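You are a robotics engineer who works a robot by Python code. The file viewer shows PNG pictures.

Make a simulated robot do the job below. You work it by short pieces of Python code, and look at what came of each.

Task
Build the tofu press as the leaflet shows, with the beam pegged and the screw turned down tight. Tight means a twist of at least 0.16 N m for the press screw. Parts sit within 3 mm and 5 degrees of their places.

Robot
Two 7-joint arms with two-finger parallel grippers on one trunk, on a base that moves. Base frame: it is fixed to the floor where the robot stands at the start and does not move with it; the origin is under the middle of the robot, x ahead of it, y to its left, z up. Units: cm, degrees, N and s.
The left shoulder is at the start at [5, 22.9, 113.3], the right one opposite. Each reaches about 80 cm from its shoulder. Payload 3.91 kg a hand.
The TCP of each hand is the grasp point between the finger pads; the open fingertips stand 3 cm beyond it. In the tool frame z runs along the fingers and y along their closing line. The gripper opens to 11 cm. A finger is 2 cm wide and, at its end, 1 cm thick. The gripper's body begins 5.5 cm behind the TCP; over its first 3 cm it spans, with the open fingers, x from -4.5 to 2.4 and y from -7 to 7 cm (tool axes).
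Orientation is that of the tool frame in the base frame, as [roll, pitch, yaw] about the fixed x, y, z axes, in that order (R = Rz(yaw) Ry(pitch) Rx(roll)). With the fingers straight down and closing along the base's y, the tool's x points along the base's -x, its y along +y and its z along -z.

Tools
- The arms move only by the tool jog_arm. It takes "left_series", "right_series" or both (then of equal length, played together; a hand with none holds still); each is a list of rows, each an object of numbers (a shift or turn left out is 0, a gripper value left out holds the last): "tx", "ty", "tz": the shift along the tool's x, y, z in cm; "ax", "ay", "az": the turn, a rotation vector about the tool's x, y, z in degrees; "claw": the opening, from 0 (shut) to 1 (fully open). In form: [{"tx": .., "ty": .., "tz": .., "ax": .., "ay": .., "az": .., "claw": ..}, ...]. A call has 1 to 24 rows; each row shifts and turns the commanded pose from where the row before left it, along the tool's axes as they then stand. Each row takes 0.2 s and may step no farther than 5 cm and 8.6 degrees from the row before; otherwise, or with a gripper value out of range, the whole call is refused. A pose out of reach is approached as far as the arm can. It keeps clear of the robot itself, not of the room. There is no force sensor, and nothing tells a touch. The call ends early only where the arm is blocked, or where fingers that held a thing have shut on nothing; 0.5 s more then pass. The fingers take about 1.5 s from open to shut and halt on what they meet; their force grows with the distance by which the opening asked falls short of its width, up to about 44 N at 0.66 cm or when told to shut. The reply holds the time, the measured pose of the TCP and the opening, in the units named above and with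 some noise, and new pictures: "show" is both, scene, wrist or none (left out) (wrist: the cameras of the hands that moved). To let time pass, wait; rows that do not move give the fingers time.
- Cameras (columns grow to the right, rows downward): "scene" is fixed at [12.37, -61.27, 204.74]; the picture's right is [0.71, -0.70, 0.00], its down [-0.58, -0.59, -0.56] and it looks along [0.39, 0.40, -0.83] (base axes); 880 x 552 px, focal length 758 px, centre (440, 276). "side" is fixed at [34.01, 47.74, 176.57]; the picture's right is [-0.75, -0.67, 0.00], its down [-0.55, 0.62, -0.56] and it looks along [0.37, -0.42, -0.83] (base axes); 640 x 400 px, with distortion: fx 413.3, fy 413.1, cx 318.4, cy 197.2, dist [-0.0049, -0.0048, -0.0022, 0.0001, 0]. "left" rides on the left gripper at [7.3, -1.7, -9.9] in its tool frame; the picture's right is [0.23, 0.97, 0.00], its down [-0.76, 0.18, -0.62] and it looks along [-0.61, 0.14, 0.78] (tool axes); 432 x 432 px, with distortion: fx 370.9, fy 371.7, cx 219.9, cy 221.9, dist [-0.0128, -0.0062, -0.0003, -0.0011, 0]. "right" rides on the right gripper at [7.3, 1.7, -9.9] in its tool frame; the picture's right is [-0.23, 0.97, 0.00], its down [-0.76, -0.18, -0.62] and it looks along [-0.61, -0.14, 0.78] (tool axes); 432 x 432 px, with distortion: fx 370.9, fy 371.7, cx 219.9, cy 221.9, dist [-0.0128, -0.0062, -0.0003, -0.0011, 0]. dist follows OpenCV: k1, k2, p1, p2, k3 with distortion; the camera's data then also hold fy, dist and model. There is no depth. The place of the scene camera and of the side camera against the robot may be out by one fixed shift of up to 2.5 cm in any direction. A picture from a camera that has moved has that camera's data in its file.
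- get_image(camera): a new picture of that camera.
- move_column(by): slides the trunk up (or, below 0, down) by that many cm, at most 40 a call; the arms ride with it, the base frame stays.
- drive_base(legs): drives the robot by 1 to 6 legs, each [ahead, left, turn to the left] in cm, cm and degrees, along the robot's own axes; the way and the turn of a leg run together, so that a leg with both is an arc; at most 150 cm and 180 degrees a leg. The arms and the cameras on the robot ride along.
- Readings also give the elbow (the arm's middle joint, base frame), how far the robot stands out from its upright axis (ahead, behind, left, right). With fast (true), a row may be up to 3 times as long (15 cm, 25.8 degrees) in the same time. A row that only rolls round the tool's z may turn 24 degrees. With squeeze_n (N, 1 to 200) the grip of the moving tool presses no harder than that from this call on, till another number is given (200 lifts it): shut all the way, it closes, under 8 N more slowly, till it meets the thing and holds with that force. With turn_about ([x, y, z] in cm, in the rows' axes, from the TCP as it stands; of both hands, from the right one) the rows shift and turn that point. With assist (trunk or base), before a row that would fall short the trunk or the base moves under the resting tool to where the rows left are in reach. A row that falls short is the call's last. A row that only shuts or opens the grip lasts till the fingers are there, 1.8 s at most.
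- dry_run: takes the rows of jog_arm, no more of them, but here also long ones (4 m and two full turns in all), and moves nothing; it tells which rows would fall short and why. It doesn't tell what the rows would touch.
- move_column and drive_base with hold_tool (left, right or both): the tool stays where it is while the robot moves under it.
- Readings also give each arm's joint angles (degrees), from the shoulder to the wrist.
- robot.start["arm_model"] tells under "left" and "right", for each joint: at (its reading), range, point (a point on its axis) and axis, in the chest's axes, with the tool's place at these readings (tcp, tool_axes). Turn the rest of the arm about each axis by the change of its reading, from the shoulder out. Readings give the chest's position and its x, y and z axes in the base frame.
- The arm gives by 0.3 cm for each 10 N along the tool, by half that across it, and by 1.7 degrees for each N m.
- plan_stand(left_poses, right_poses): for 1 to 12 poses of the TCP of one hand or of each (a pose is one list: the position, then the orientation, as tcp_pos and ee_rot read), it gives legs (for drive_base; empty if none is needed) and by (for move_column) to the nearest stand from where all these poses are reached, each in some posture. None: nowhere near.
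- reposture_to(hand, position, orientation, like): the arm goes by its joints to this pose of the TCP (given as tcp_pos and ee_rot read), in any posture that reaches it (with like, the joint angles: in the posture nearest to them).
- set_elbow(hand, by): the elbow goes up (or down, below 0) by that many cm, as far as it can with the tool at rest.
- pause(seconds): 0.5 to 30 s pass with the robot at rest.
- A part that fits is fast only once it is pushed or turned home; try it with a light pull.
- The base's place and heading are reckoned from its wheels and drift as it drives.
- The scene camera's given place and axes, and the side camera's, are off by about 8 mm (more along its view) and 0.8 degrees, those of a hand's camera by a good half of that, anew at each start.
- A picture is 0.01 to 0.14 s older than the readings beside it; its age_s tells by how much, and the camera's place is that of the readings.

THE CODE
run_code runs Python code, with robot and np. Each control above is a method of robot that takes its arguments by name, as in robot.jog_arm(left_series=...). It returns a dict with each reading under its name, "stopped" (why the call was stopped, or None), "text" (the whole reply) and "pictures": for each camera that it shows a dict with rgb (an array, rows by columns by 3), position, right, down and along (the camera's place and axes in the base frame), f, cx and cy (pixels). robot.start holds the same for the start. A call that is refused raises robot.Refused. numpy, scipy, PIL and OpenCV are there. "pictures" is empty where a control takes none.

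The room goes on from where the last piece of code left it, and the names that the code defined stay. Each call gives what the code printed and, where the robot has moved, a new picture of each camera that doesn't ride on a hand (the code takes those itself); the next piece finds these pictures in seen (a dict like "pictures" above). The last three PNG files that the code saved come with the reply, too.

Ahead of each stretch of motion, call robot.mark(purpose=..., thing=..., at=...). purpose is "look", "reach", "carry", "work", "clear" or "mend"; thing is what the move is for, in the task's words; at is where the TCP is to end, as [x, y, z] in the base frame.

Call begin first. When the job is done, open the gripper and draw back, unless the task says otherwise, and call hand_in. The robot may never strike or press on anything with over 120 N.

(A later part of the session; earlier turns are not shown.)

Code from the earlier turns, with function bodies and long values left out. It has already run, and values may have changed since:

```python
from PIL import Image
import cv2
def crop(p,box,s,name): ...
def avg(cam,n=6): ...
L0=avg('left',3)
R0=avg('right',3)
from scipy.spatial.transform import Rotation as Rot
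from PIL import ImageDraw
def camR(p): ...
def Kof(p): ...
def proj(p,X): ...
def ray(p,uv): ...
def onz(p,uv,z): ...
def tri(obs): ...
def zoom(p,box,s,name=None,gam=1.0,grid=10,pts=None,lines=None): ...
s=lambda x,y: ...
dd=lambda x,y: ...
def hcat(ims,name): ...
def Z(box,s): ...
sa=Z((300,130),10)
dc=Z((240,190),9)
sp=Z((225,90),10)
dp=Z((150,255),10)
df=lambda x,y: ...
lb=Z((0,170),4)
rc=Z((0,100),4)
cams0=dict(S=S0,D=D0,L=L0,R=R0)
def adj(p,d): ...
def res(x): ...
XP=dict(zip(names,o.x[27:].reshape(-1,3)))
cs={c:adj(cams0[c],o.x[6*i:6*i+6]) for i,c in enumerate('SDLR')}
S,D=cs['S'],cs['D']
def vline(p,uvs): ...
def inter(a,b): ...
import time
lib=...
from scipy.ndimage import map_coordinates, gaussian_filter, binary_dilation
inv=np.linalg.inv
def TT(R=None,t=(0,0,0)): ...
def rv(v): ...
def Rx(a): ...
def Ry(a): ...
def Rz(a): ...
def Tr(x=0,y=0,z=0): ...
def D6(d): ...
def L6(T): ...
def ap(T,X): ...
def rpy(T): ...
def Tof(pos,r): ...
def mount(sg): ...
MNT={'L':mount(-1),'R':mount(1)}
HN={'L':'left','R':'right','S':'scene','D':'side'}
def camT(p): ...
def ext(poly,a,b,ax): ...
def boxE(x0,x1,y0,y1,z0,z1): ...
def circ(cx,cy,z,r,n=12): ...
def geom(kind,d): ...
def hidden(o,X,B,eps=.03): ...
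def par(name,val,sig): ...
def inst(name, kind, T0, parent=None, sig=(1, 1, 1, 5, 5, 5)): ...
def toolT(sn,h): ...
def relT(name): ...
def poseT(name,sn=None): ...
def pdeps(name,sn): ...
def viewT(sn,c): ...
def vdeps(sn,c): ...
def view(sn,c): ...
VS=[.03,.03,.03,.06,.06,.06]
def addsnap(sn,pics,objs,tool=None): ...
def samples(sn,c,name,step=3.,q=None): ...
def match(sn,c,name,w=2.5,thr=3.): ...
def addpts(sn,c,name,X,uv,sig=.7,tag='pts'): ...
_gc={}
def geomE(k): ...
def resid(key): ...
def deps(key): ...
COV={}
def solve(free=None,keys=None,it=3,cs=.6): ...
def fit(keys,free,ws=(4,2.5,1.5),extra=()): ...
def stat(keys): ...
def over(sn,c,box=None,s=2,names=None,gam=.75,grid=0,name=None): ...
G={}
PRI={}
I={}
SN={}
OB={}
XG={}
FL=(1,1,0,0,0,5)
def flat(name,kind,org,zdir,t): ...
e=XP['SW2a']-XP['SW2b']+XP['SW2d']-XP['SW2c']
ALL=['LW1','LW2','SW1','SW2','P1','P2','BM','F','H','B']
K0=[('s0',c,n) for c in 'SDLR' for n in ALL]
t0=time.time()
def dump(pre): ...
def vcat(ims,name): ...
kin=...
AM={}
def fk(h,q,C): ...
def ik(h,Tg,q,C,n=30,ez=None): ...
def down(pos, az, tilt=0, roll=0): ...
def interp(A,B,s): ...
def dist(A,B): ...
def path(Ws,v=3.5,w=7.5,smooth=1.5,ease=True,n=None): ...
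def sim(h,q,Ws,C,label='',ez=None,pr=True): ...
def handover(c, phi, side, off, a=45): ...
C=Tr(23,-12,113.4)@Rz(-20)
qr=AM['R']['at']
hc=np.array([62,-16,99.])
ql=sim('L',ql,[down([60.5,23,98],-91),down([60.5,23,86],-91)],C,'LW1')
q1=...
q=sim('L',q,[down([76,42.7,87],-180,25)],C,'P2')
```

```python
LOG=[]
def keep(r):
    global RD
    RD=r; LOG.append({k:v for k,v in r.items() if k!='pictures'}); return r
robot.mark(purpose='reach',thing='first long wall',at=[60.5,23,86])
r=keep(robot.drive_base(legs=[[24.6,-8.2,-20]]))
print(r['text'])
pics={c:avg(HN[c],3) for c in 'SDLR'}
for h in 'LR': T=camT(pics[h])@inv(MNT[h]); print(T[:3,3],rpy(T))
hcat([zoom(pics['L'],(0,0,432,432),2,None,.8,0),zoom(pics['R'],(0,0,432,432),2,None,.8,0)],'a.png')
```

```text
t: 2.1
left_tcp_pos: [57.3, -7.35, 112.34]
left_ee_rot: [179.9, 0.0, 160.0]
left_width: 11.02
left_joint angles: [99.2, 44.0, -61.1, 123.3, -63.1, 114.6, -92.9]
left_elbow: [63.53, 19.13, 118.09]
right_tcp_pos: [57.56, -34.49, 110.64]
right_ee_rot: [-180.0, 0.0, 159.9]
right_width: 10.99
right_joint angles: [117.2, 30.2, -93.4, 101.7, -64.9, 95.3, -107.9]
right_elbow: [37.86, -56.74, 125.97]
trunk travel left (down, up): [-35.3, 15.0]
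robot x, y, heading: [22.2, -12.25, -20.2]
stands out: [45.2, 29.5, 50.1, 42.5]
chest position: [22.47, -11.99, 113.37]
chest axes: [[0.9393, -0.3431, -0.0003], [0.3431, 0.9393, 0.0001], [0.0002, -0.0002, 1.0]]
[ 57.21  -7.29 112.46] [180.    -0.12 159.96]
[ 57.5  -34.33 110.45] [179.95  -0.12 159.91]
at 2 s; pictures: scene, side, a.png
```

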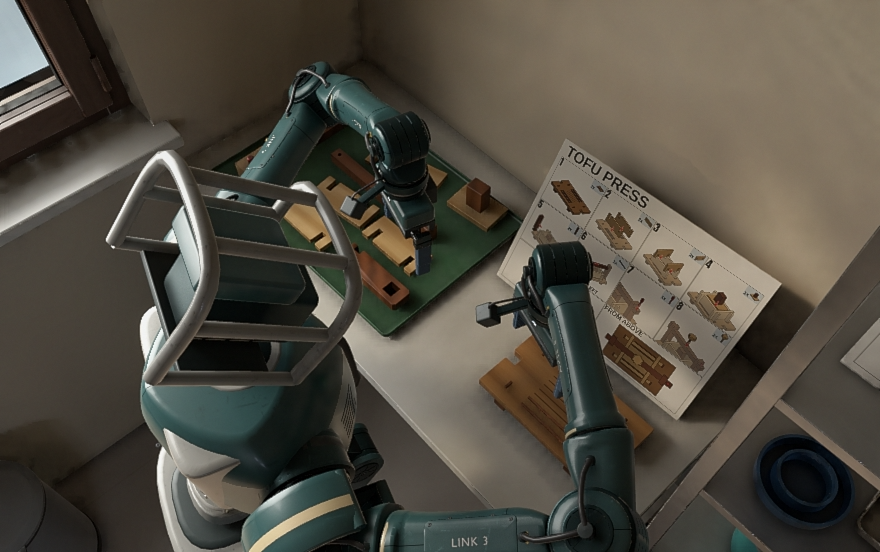

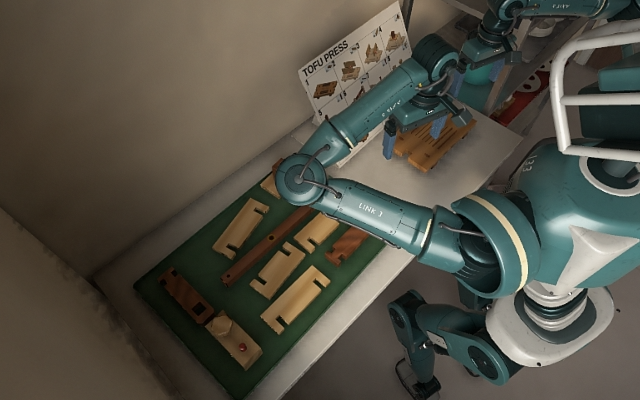

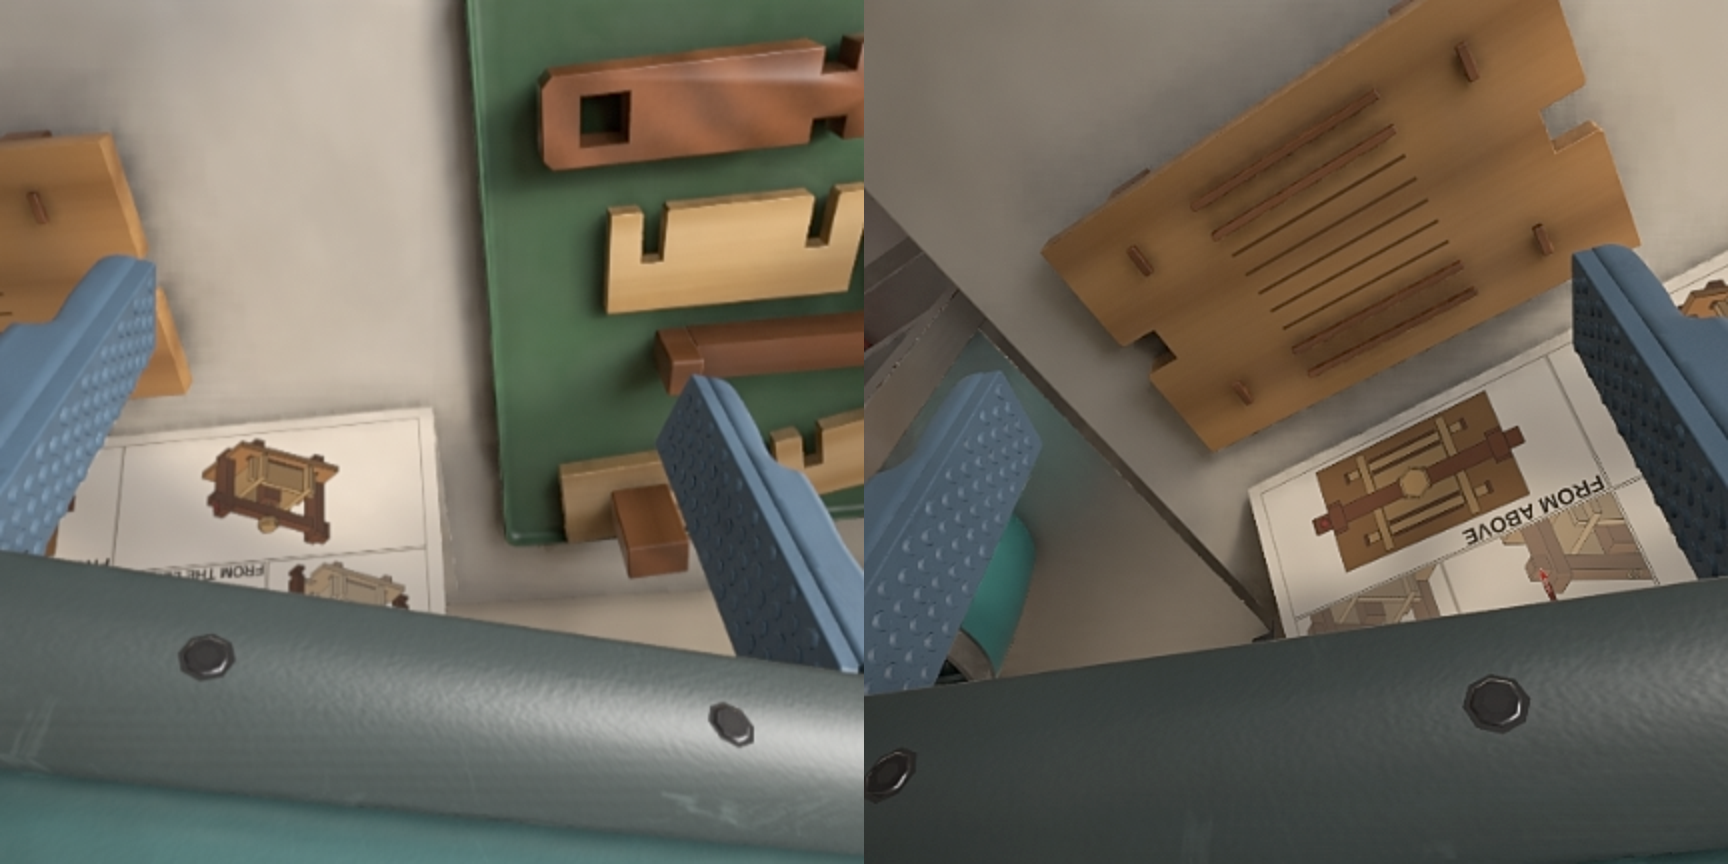

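```python
def rdT(h,r=None): r=r or RD; return Tof(r[HN[h]+'_tcp_pos'],r[HN[h]+'_ee_rot'])
def chest(r=None):
    r=r or RD; u,_,vt=np.linalg.svd(np.array(r['chest axes']).T); return TT(u@vt,r['chest position'])
def qof(h): return np.array(RD[HN[h]+'_joint angles'])
VS=[.05,.05,.05,.06,.06,.06]
def snap(sn,cams,objs,n=3,pics=None):
    pics=pics or {c:avg(HN[c],n) for c in cams}
    addsnap(sn,pics,objs,{h:rdT(h) for h in 'LR'})
    SN[sn]['camtool']=dict(SN[sn]['tool'])
    for h in 'LR': SN[sn]['tool'][h]=interp(SN[sn]['tool'][h],rdT(h),.5)
    SN[sn]['rd']={k:v for k,v in RD.items() if k!='pictures'}
    return [(sn,c,o) for c in cams for o in objs]
K1=snap('s1','LR',ALL,pics={h:pics[h] for h in 'LR'})
for h in 'LR': PRI['v:s0:'+h][1][:]=[.4,.4,.08,.08,.08,.4]
for h in 'LR': PRI['v:s1:'+h][1][:]=[.5]*3+[.5]*3
fit(K1,['v:s1:L','v:s1:R'],(10,6,4,2))
print(G['v:s1:L'],G['v:s1:R'],stat(K1))
for h in 'LR': PRI['v:s1:'+h][1][:]=VS
solve(); fit(K0+K1,None,(2,1.5,1.2))
dump(('d:','c:','v:')); print(stat(K1))
for n in ALL: T=poseT(n); print(n,T[:3,3],rpy(T))
over('s1','L',(0,0,432,300),4,name='a.png'); over('s1','R',(60,0,432,260),4,name='b.png')
hcat([zoom(pics['L'],(85,200,220,310),6,None,.8,0).rotate(180),zoom(pics['R'],(195,180,400,320),5,None,.8,0).rotate(180)],'c.png')
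```

```text
[-0.21 -0.25 -0.27 -0.27  0.33 -0.33] [-0.12  0.21  0.04  0.06 -0.31 -0.09] s1/L/LW2:32,0.25 s1/L/SW1:135,0.19 s1/L/P1:162,0.23 s1/L/BM:77,0.19 s1/L/F:69,0.20 s1/L/B:92,0.29 s1/R/B:473,0.25
c:S [-0.22  1.04  1.75  0.15  0.08  0.29] +- [0.34 0.35 0.38 0.13 0.13 0.15]
c:D [-0.5   0.94  0.65 -0.04  0.23  0.12] +- [0.34 0.41 0.32 0.19 0.16 0.16]
c:L [-0.26  0.18 -0.56  0.44  0.61  0.3 ] +- [0.19 0.19 0.19 0.13 0.15 0.15]
c:R [ 0.3  -0.02  0.34  0.22 -0.3  -0.13] +- [0.19 0.2  0.19 0.14 0.17 0.16]
d:LW [17.02  6.01  1.13  6.09  1.28  3.  ] +- [0.07 0.03 0.04 0.03 0.05 0.06]
d:SW [14.02  6.    1.14  4.6   1.28  3.02] +- [0.05 0.03 0.03 0.02 0.03 0.04]
d:P [ 4.41  2.08 16.13  1.13  2.81  2.   11.85 14.29  2.43  0.5 ] +- [0.02 0.04 0.07 0.06 0.06 0.06 0.06 0.06 0.04 0.04]
d:BM [ 2.41  2.37 15.26 13.1  14.96  3.82 13.85  0.3   0.45] +- [0.03 0.05 0.2  0.18 0.18 0.07 0.3  0.3  0.3 ]
d:F [ 7.16 10.69  1.19  2.99  3.77  6.81] +- [0.06 0.07 0.05 0.06 0.05 0.06]
d:H [12.01  5.05  4.56] +- [0.07 0.06 0.05]
d:B [14.94 25.93  1.59  2.1   2.18  4.61  1.35  0.37  0.47  9.76  8.83  1.57  0.4 ] +- [0.05 0.08 0.04 0.03 0.03 0.02 0.03 0.02 0.03 0.09 0.03 0.05 0.04]
v:s0:L [ 0.06  0.1   0.   -0.03  0.01  0.16] +- [0.14 0.16 0.07 0.07 0.07 0.13]
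v:s0:R [0.1  0.   0.03 0.01 0.04 0.2 ] +- [0.13 0.14 0.06 0.08 0.07 0.13]
v:s1:L [ 0.   -0.01 -0.02 -0.    0.01 -0.01] +- [0.05 0.05 0.05 0.06 0.06 0.06]
v:s1:R [-0.01  0.01 -0.01  0.   -0.01 -0.  ] +- [0.05 0.05 0.05 0.06 0.06 0.06]
s1/L/LW2:33,0.10 s1/L/SW1:134,0.17 s1/L/P1:161,0.15 s1/L/BM:76,0.16 s1/L/F:69,0.21 s1/L/B:91,0.20 s1/R/B:477,0.19
LW1 [63.5  26.18 83.11] [ 90.     0.   -91.35]
LW2 [86.93 22.38 83.11] [ 90.     0.   -77.25]
SW1 [71.81  8.19 83.11] [ 90.     0.   -90.83]
SW2 [65.74 23.53 83.11] [90.    0.   95.71]
P1 [60.52 13.73 83.61] [90.    0.   -0.56]
P2 [87.78 42.68 83.61] [ 90.     0.   -90.73]
BM [75.29 19.4  82.61] [ 0.    0.   88.56]
F [87.1   3.77 82.61] [0.   0.   3.78]
H [63.61 42.22 82.61] [ 0.    0.   -0.63]
B [ 65.18 -37.24  85.25] [ 0.    0.   -2.43]
at 2 s; pictures: a.png, b.png, c.png
```

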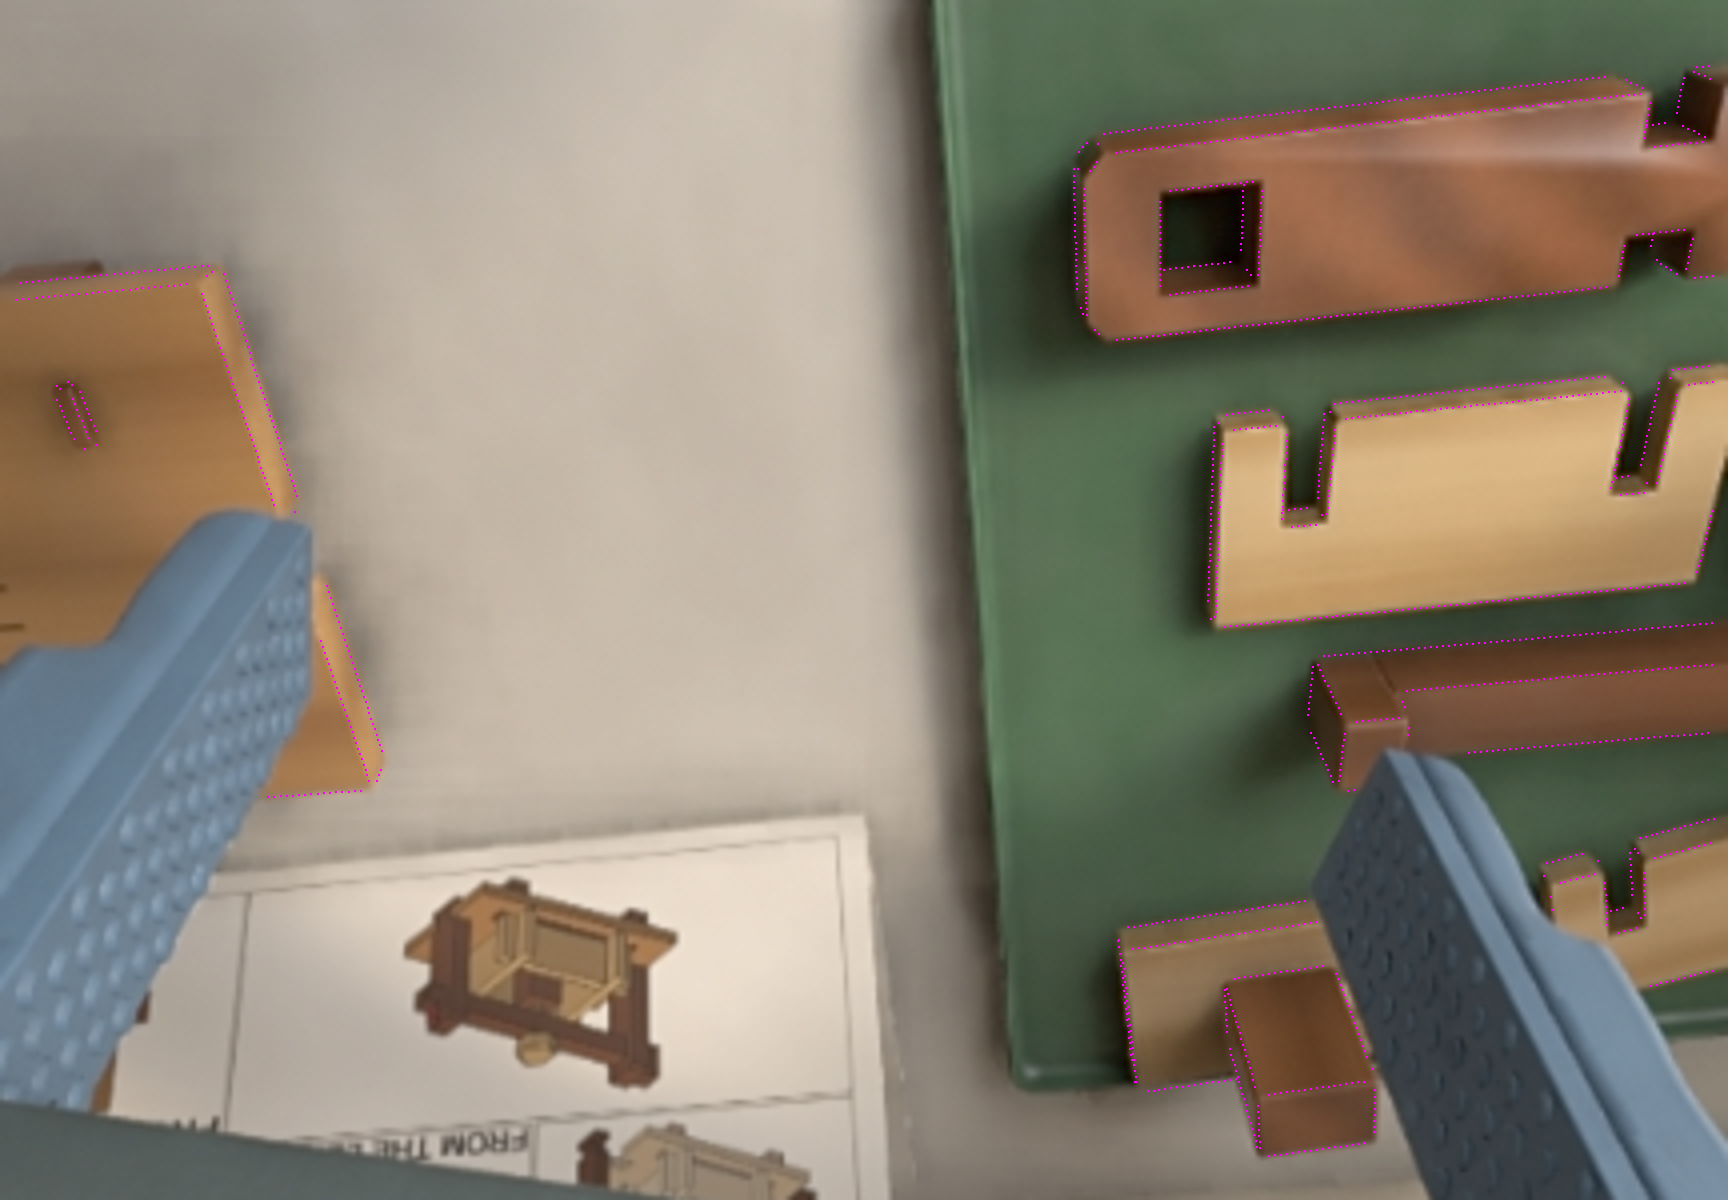

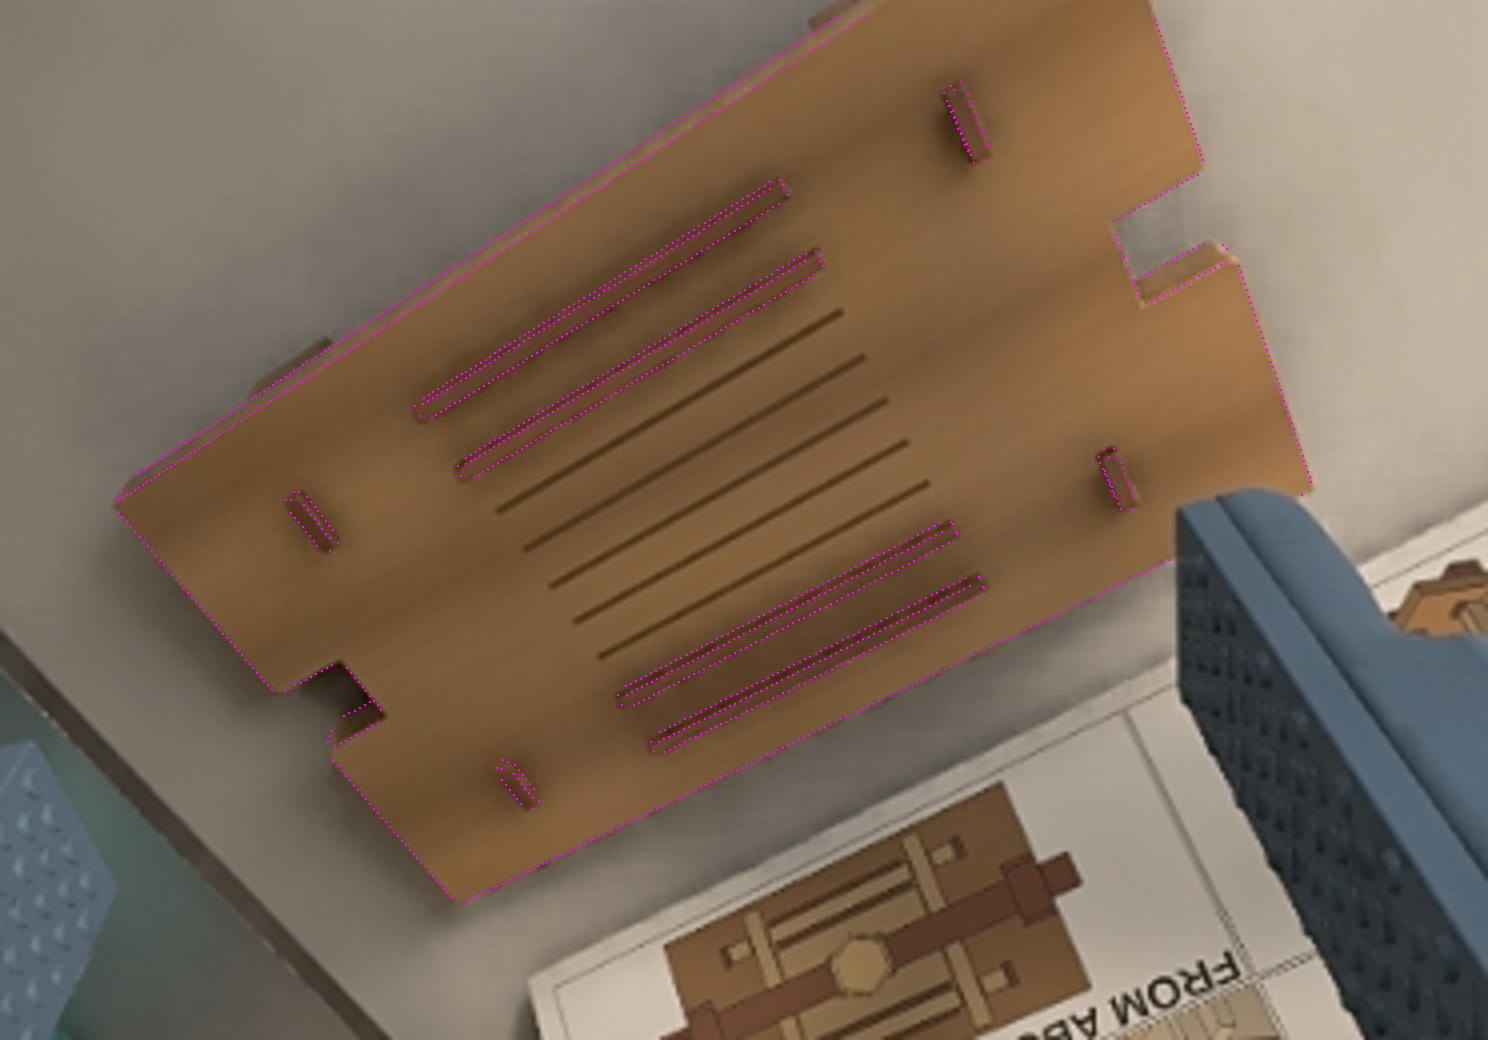

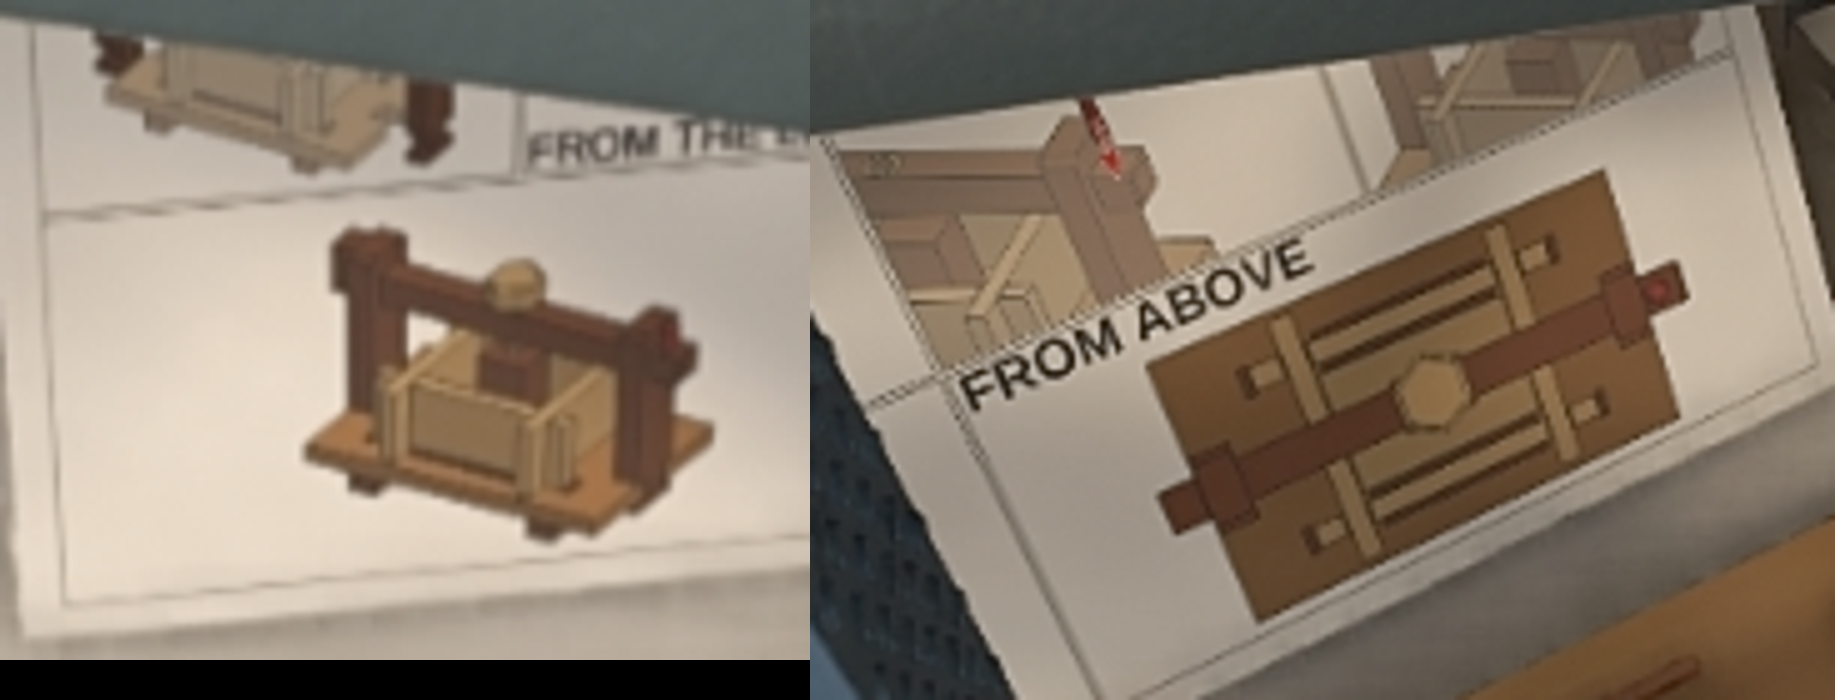

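```python
def fg(d):
    a,b,z,y0,y1=d
    return [((-a,y0,z),(a,y0,z)),((a,y0,z),(a,y1,-2)),((-a,y0,z),(-b,y1,-2))][:1]+[((a,y0,z),(b,y1,-2)),((-a,y0,z),(-b,y1,-2))],[(-.95,.95,.15,1.1,-5,2.9)]
XG['FG']=fg; par('d:FG',[1,1,3,0,0],[.05,.3,.05,.05,.05])
def fingers(sn,h):
    w=SN[sn]['rd'][HN[h]+'_width']; ks=[]
    for s_ in (0,1):
        n='fg%s%s%d'%(sn,h,s_); inst(n,'FG',Rz(180*s_)@Tr(0,w/2,0),h,(0,.01,0,0,0,0)); ks.append((sn,h,n))
    return ks
KF=fingers('s1','L')+fingers('s1','R')
vcat([over('s1',h,(0,110,432,345),4,names=[k[2] for k in KF if k[1]==h],grid=20) for h in 'LR'],'a.png')
```

```text
at 2 s; pictures: a.png
```

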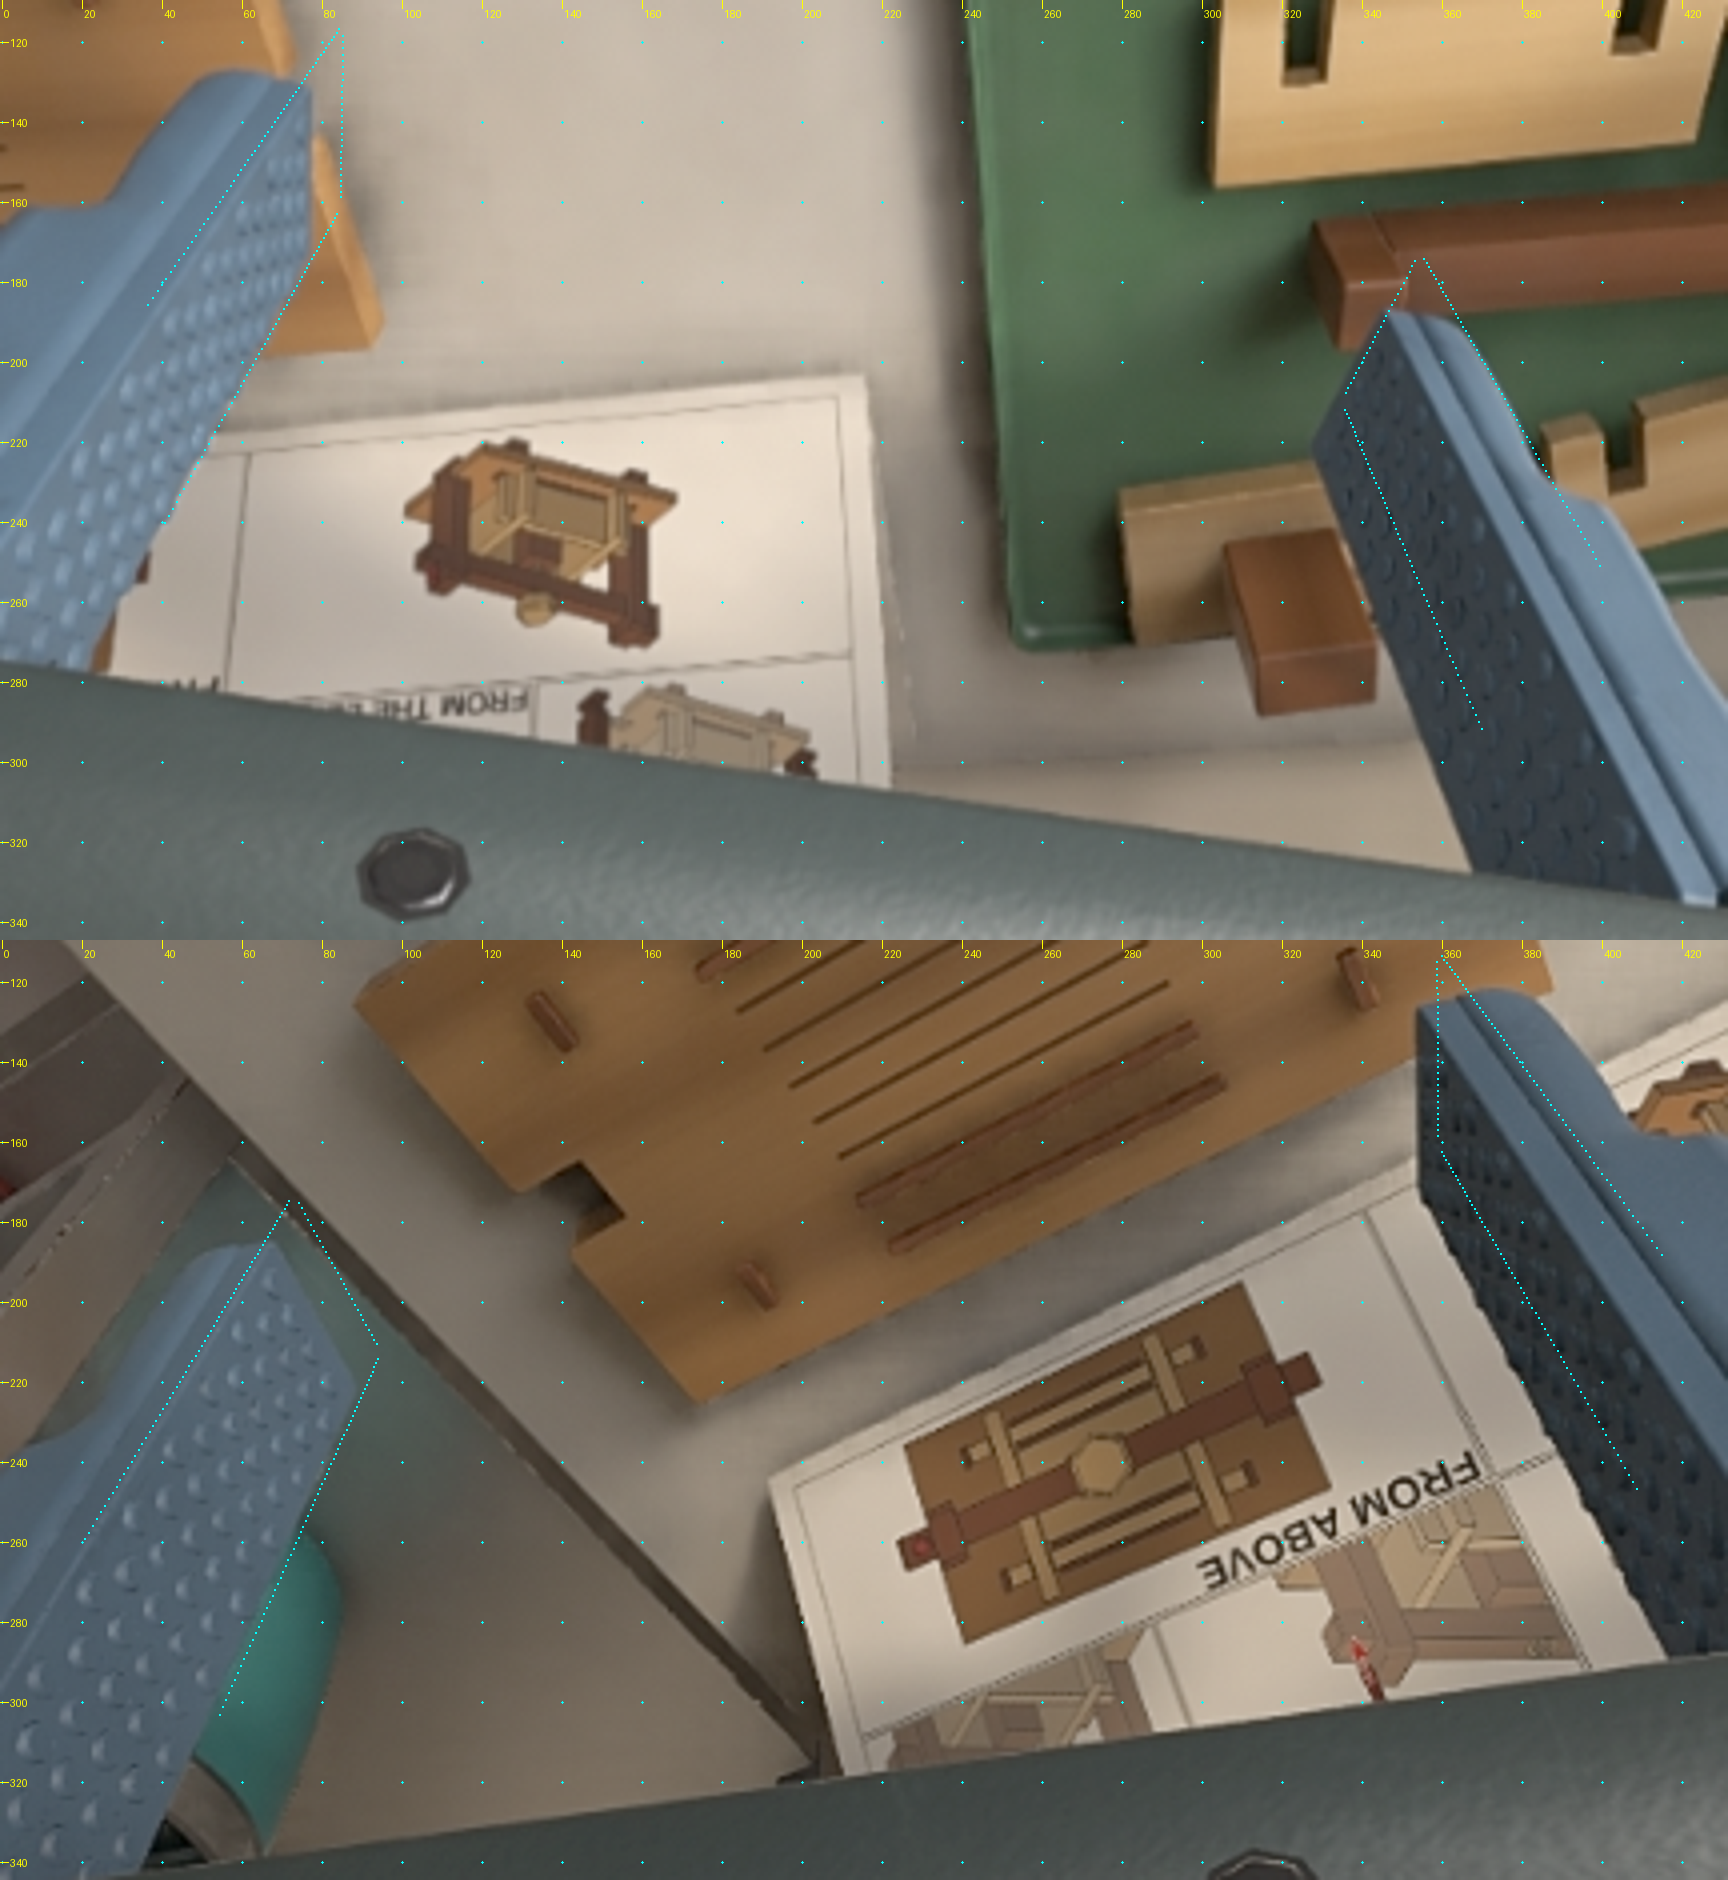

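```python
fz=Z((0,110),4)
FC={'L':[(-1,fz(312,83)),(-1,fz(312,253)),(1,fz(1388,309)),(1,fz(1311,446))],'R':[(-1,fz(275,1242-940)),(-1,fz(357,1386-940)),(1,fz(1415,1008-940)),(1,fz(1418,1195-940))]}
FB={'L':[(-1,fz(0,520)),(-1,fz(86,672)),(1,fz(1684,902)),(1,fz(1472,873))],'R':[(-1,fz(0,1690-940)),(-1,fz(135,1853-940)),(1,fz(1728,1555-940)),(1,fz(1667,1660-940))]}
for h in 'LR':
  for nm,Tc in (('nom',MNT[h]),('cur',MNT[h]@D6(G['c:'+h]))):
    q=dict(pics[h]); q['position']=Tc[:3,3]; q['right'],q['down'],q['along']=Tc[:3,:3].T
    out=[]
    for sg,uv in FC[h]+FB[h]:
        v=ray(q,uv)[0]; out.append((q['position']+v*(sg*5.5-q['position'][1])/v[1])[[0,2]])
    print(h,nm,np.array(out).round(2).tolist())
```

```text
L nom [[0.32, 2.95], [-1.53, 2.92], [0.1, 3.3], [-1.88, 3.39], [0.42, -3.27], [-1.73, -2.56], [0.2, -4.06], [-1.79, -2.45]]
L cur [[0.88, 1.95], [-0.91, 1.96], [0.25, 3.02], [-1.76, 3.13], [1.02, -4.11], [-1.03, -3.39], [0.21, -4.44], [-1.8, -2.78]]
R nom [[1.25, 1.71], [-0.49, 1.7], [-0.05, 4.1], [-2.27, 4.07], [1.35, -3.69], [-0.34, -3.78], [-0.56, -3.12], [-2.27, -2.56]]
R cur [[0.9, 2.29], [-0.89, 2.28], [0.09, 3.77], [-2.03, 3.76], [0.96, -3.24], [-0.78, -3.32], [-0.37, -3.16], [-1.99, -2.61]]
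at 2 s; pictures: none, as the robot has not moved
```

```python
def fg(d):
    a,b,z,y0,y1,xc=d
    return [((xc-a,y0,z),(xc+a,y0,z)),((xc+a,y0,z),(xc+b,y1,-2)),((xc-a,y0,z),(xc-b,y1,-2))],[(xc-.85,xc+.85,y0+.15,1.1,-5,z-.1)]
XG['FG']=fg; par('d:FG',[.97,.97,2.8,0,0,0],[.05,.1,.3,.05,.05,.2])
for k in KF:
    h=k[1]; sg=1 if k[2][-1]=='0' else -1; uv=[u for s_,u in FC[h] if s_==sg]   # +x corner first
    tt=[1,1,0,0] if sg==1 else [0,0,1,1]
    OB[k+('c',)]=dict(ei=np.zeros(4,int),tt=np.array(tt,float),uv=np.repeat(uv,2,0),nr=np.tile(np.eye(2),(2,1)),wt=np.full(4,1.))
solve(cs=30); solve(cs=3)
for k in KF: del OB[k+('c',)]
KALL=K0+K1+KF
fit(KALL,None,(2,1.5,1.2)); dump(('d:FG','c:','v:','p:tray','p:B')); print(stat(KF+K1))
mot=r'''
CMD={};CLAW={'L':1.,'R':1.}
def rows(T0,Ts,claw=None):
    out=[]
    for i,T in enumerate(Ts):
        d=L6(inv(T0)@T); r=dict(zip(('tx','ty','tz','ax','ay','az'),[round(float(x),4) for x in d])); T0=T
        c=claw[i] if isinstance(claw,(list,np.ndarray)) else claw
        if c is not None: r['claw']=float(np.clip(c/11,0,1))
        out.append(r)
    return out
def plan(L=None,R=None,v=4.,w=7.8,smooth=1.,n=None):
    W={h:x for h,x in (('L',L),('R',R)) if x is not None}
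    N=n or max(len(path([CMD[h]]+x,v,w,smooth)) for h,x in W.items())
    return {h:path([CMD[h]]+x,v,w,smooth,n=N) for h,x in W.items()}
def dry(Ps):
    kw={}
    for h,Ts in Ps.items():
        st=int(np.ceil(len(Ts)/24)); kw[HN[h]+'_series']=rows(CMD[h],Ts[::-1][::st][::-1])
    return robot.dry_run(**kw)['text']
def run(Ps,cl={},check=True,**kw):
    if check:
        t=dry(Ps)
        if 'every row' not in t: raise RuntimeError(t)
    Rw={h:rows(CMD[h],Ts,cl.get(h)) for h,Ts in Ps.items()}; N=len(next(iter(Ps.values())))
    for a in range(0,N,24):
        r=keep(robot.jog_arm(**{HN[h]+'_series':x[a:a+24] for h,x in Rw.items()},**kw))
        for h in Ps: CMD[h]=Ps[h][min(a+24,N)-1]
        LOG[-1]['cmd']=dict(CMD)
        if r['stopped']: print(r['text']); raise RuntimeError('stopped: '+str(r['stopped']))
    rep(list(Ps)); return r
STD=set(robot.start)|{'pictures'}
def rep(hs='LR'):
    for h in hs:
        T=rdT(h); print(h,'t=%.1f'%RD['t'],T[:3,3],'dev',T[:3,3]-CMD[h][:3,3],L6(T@inv(CMD[h]))[3:],'w',RD[HN[h]+'_width'],'q',qof(h).round().astype(int),'elb',np.round(RD[HN[h]+'_elbow']).astype(int),'cz',RD['chest position'][2])
    ex={k:v for k,v in RD.items() if k not in STD}
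    if ex: print(ex)
def go(L=None,R=None,cl={},v=4.,w=7.8,smooth=1.,n=None,**kw): return run(plan(L,R,v,w,smooth,n),cl,**kw)
def grip(h,wd,**kw):
    r=keep(robot.jog_arm(**{HN[h]+'_series':[{'claw':float(np.clip(wd/11,0,1))}]},**kw)); LOG[-1]['cmd']=dict(CMD); rep(h)
    if r['stopped']: print(r['stopped'])
def mark(p,thing,T): robot.mark(purpose=p,thing=thing,at=[round(float(x),1) for x in T[:3,3]])
def up(T,z): return Tr(0,0,z)@T
'''
open('mot.py','w').write(mot); exec(mot)
for h in 'LR': T=SN['s1']['tool'][h]; CMD[h]=down(T[:3,3],rpy(T)[2])
def wallpick(n,off=3,tip=None):
    T=poseT(n); x=T[:3,0]*(-np.sign(T[1,0])); c=ap(T,[0,0,3])+off*x; c[2]=poseT('tray')[2,3]+(tip or G['d:FG'][2])+.2
    return down(c,np.degrees(np.arctan2(x[1],x[0])))
hc=np.array([62,-16,99.]); TL,TR=handover(hc,70,(1,-1),3)
Ps=plan(L=[up(wallpick('LW1'),7)],R=[TR@Tr(0,0,-7)]); print(len(Ps['L']),dry(Ps),Ps['L'][-1][:3,3],Ps['R'][-1][:3,3])
```

```text
c:S [-0.49  1.09  1.73  0.18  0.01  0.19] +- [0.26 0.31 0.31 0.12 0.11 0.1 ]
c:D [-0.32  1.32  0.32 -0.05  0.11  0.04] +- [0.28 0.37 0.28 0.18 0.14 0.12]
c:L [ 0.06 -0.18 -0.8   0.35  0.66  0.22] +- [0.03 0.11 0.13 0.11 0.11 0.1 ]
c:R [ 0.5  -0.24  0.21  0.3  -0.25 -0.24] +- [0.04 0.11 0.13 0.12 0.13 0.11]
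p:tray [ 0.    0.   -0.42  0.    0.    0.  ] +- [0.   0.   0.19 0.   0.   0.  ]
p:BM [-0.44  0.5   0.    0.    0.   -0.33] +- [0.13 0.2  0.   0.   0.   0.15]
p:B [-0.57  0.37 -0.18  0.    0.   -0.01] +- [0.09 0.08 0.18 0.   0.   0.12]
v:s0:L [-0.03  0.16  0.02 -0.02  0.03  0.12] +- [0.12 0.14 0.06 0.07 0.07 0.13]
v:s0:R [ 0.13  0.06 -0.    0.    0.01  0.21] +- [0.08 0.1  0.06 0.07 0.07 0.12]
v:s1:L [-0.05 -0.01 -0.    0.   -0.01 -0.02] +- [0.05 0.04 0.04 0.06 0.06 0.06]
v:s1:R [ 0.03 -0.01 -0.01  0.01  0.01 -0.  ] +- [0.05 0.05 0.04 0.06 0.06 0.06]
d:FG [ 0.98  0.98  2.71 -0.03 -0.03 -0.02] +- [0.01 0.01 0.17 0.03 0.03 0.02]
s1/L/fgs1L0:51,0.14 s1/L/fgs1L1:52,0.24 s1/R/fgs1R0:56,0.11 s1/R/fgs1R1:57,0.10 s1/L/LW2:33,0.16 s1/L/SW1:134,0.17 s1/L/P1:161,0.16 s1/L/BM:76,0.17 s1/L/F:69,0.23 s1/L/B:91,0.20 s1/R/B:476,0.20
16 every row is in reach [60.09 23.62 92.49] [ 60.19 -20.98 104.3 ]
at 2 s; pictures: scene, side
```

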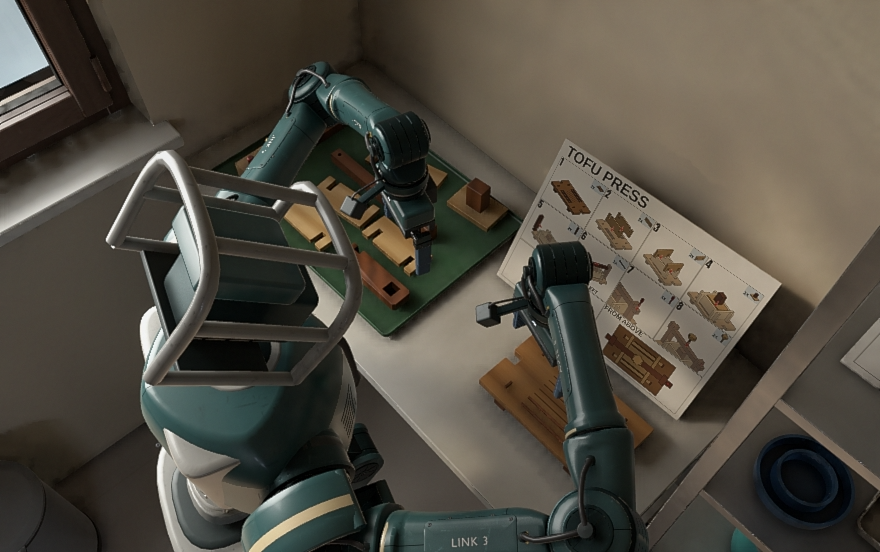

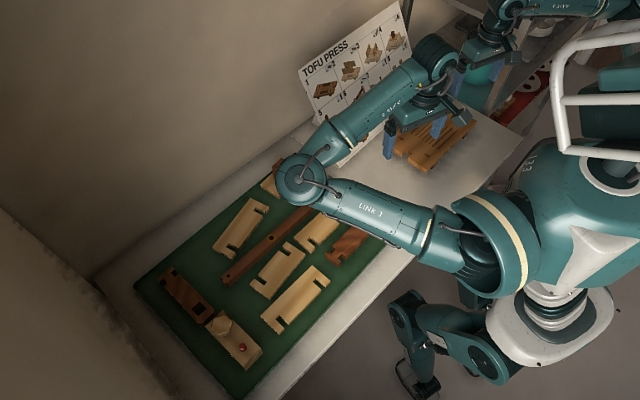

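```python
for h in 'LR': PRI['c:'+h][1][:]=[.4,.4,.7,.45,.45,.45]
mark('reach','first long wall',wallpick('LW1'))
run(Ps,{'L':7.0,'R':3.6},check=False)
K2=snap('s2','LR',ALL)
for h in 'LR': print(L6(inv(CMD[h])@SN['s2']['camtool'][h]),L6(inv(CMD[h])@rdT(h)),L6(inv(CMD[h])@fk(h,qof(h),chest())[0]))
KF2=fingers('s2','L')+fingers('s2','R')
hcat([over('s2',h,names=ALL+[k[2] for k in KF2 if k[1]==h]) for h in 'LR'],'a.png')
```

```text
L t=5.8 [60.18 23.58 92.42] dev [ 0.09 -0.04 -0.07] [-0.2   0.1   0.24] w 6.97 q [ 88 115 -93 129 -92  86 -57] elb [ 34  39 114] cz 113.38
R t=5.8 [ 60.19 -20.97 104.25] dev [ 0.    0.01 -0.05] [-0.13 -0.06 -0.2 ] w 3.55 q [  96   33  -88  114  -75   49 -102] elb [ 39 -58 116] cz 113.38
{"left joints allow a turn about the tool's z of": [110.0, -230.0], "right joints allow a turn about the tool's z of": [360.0, -70.0]}
[ 0.18  0.    0.03 -0.03  0.28 -0.16] [ 0.04 -0.09  0.07 -0.1   0.2  -0.24] [-0.02 -0.17  0.05 -0.09  0.12 -0.22]
[ 0.06  0.15  0.07  0.08  0.04 -0.05] [ 0.   -0.03  0.05  0.1  -0.21  0.07] [-0.09  0.09 -0.03  0.07 -0.17 -0.09]
at 6 s; pictures: scene, side, a.png
```

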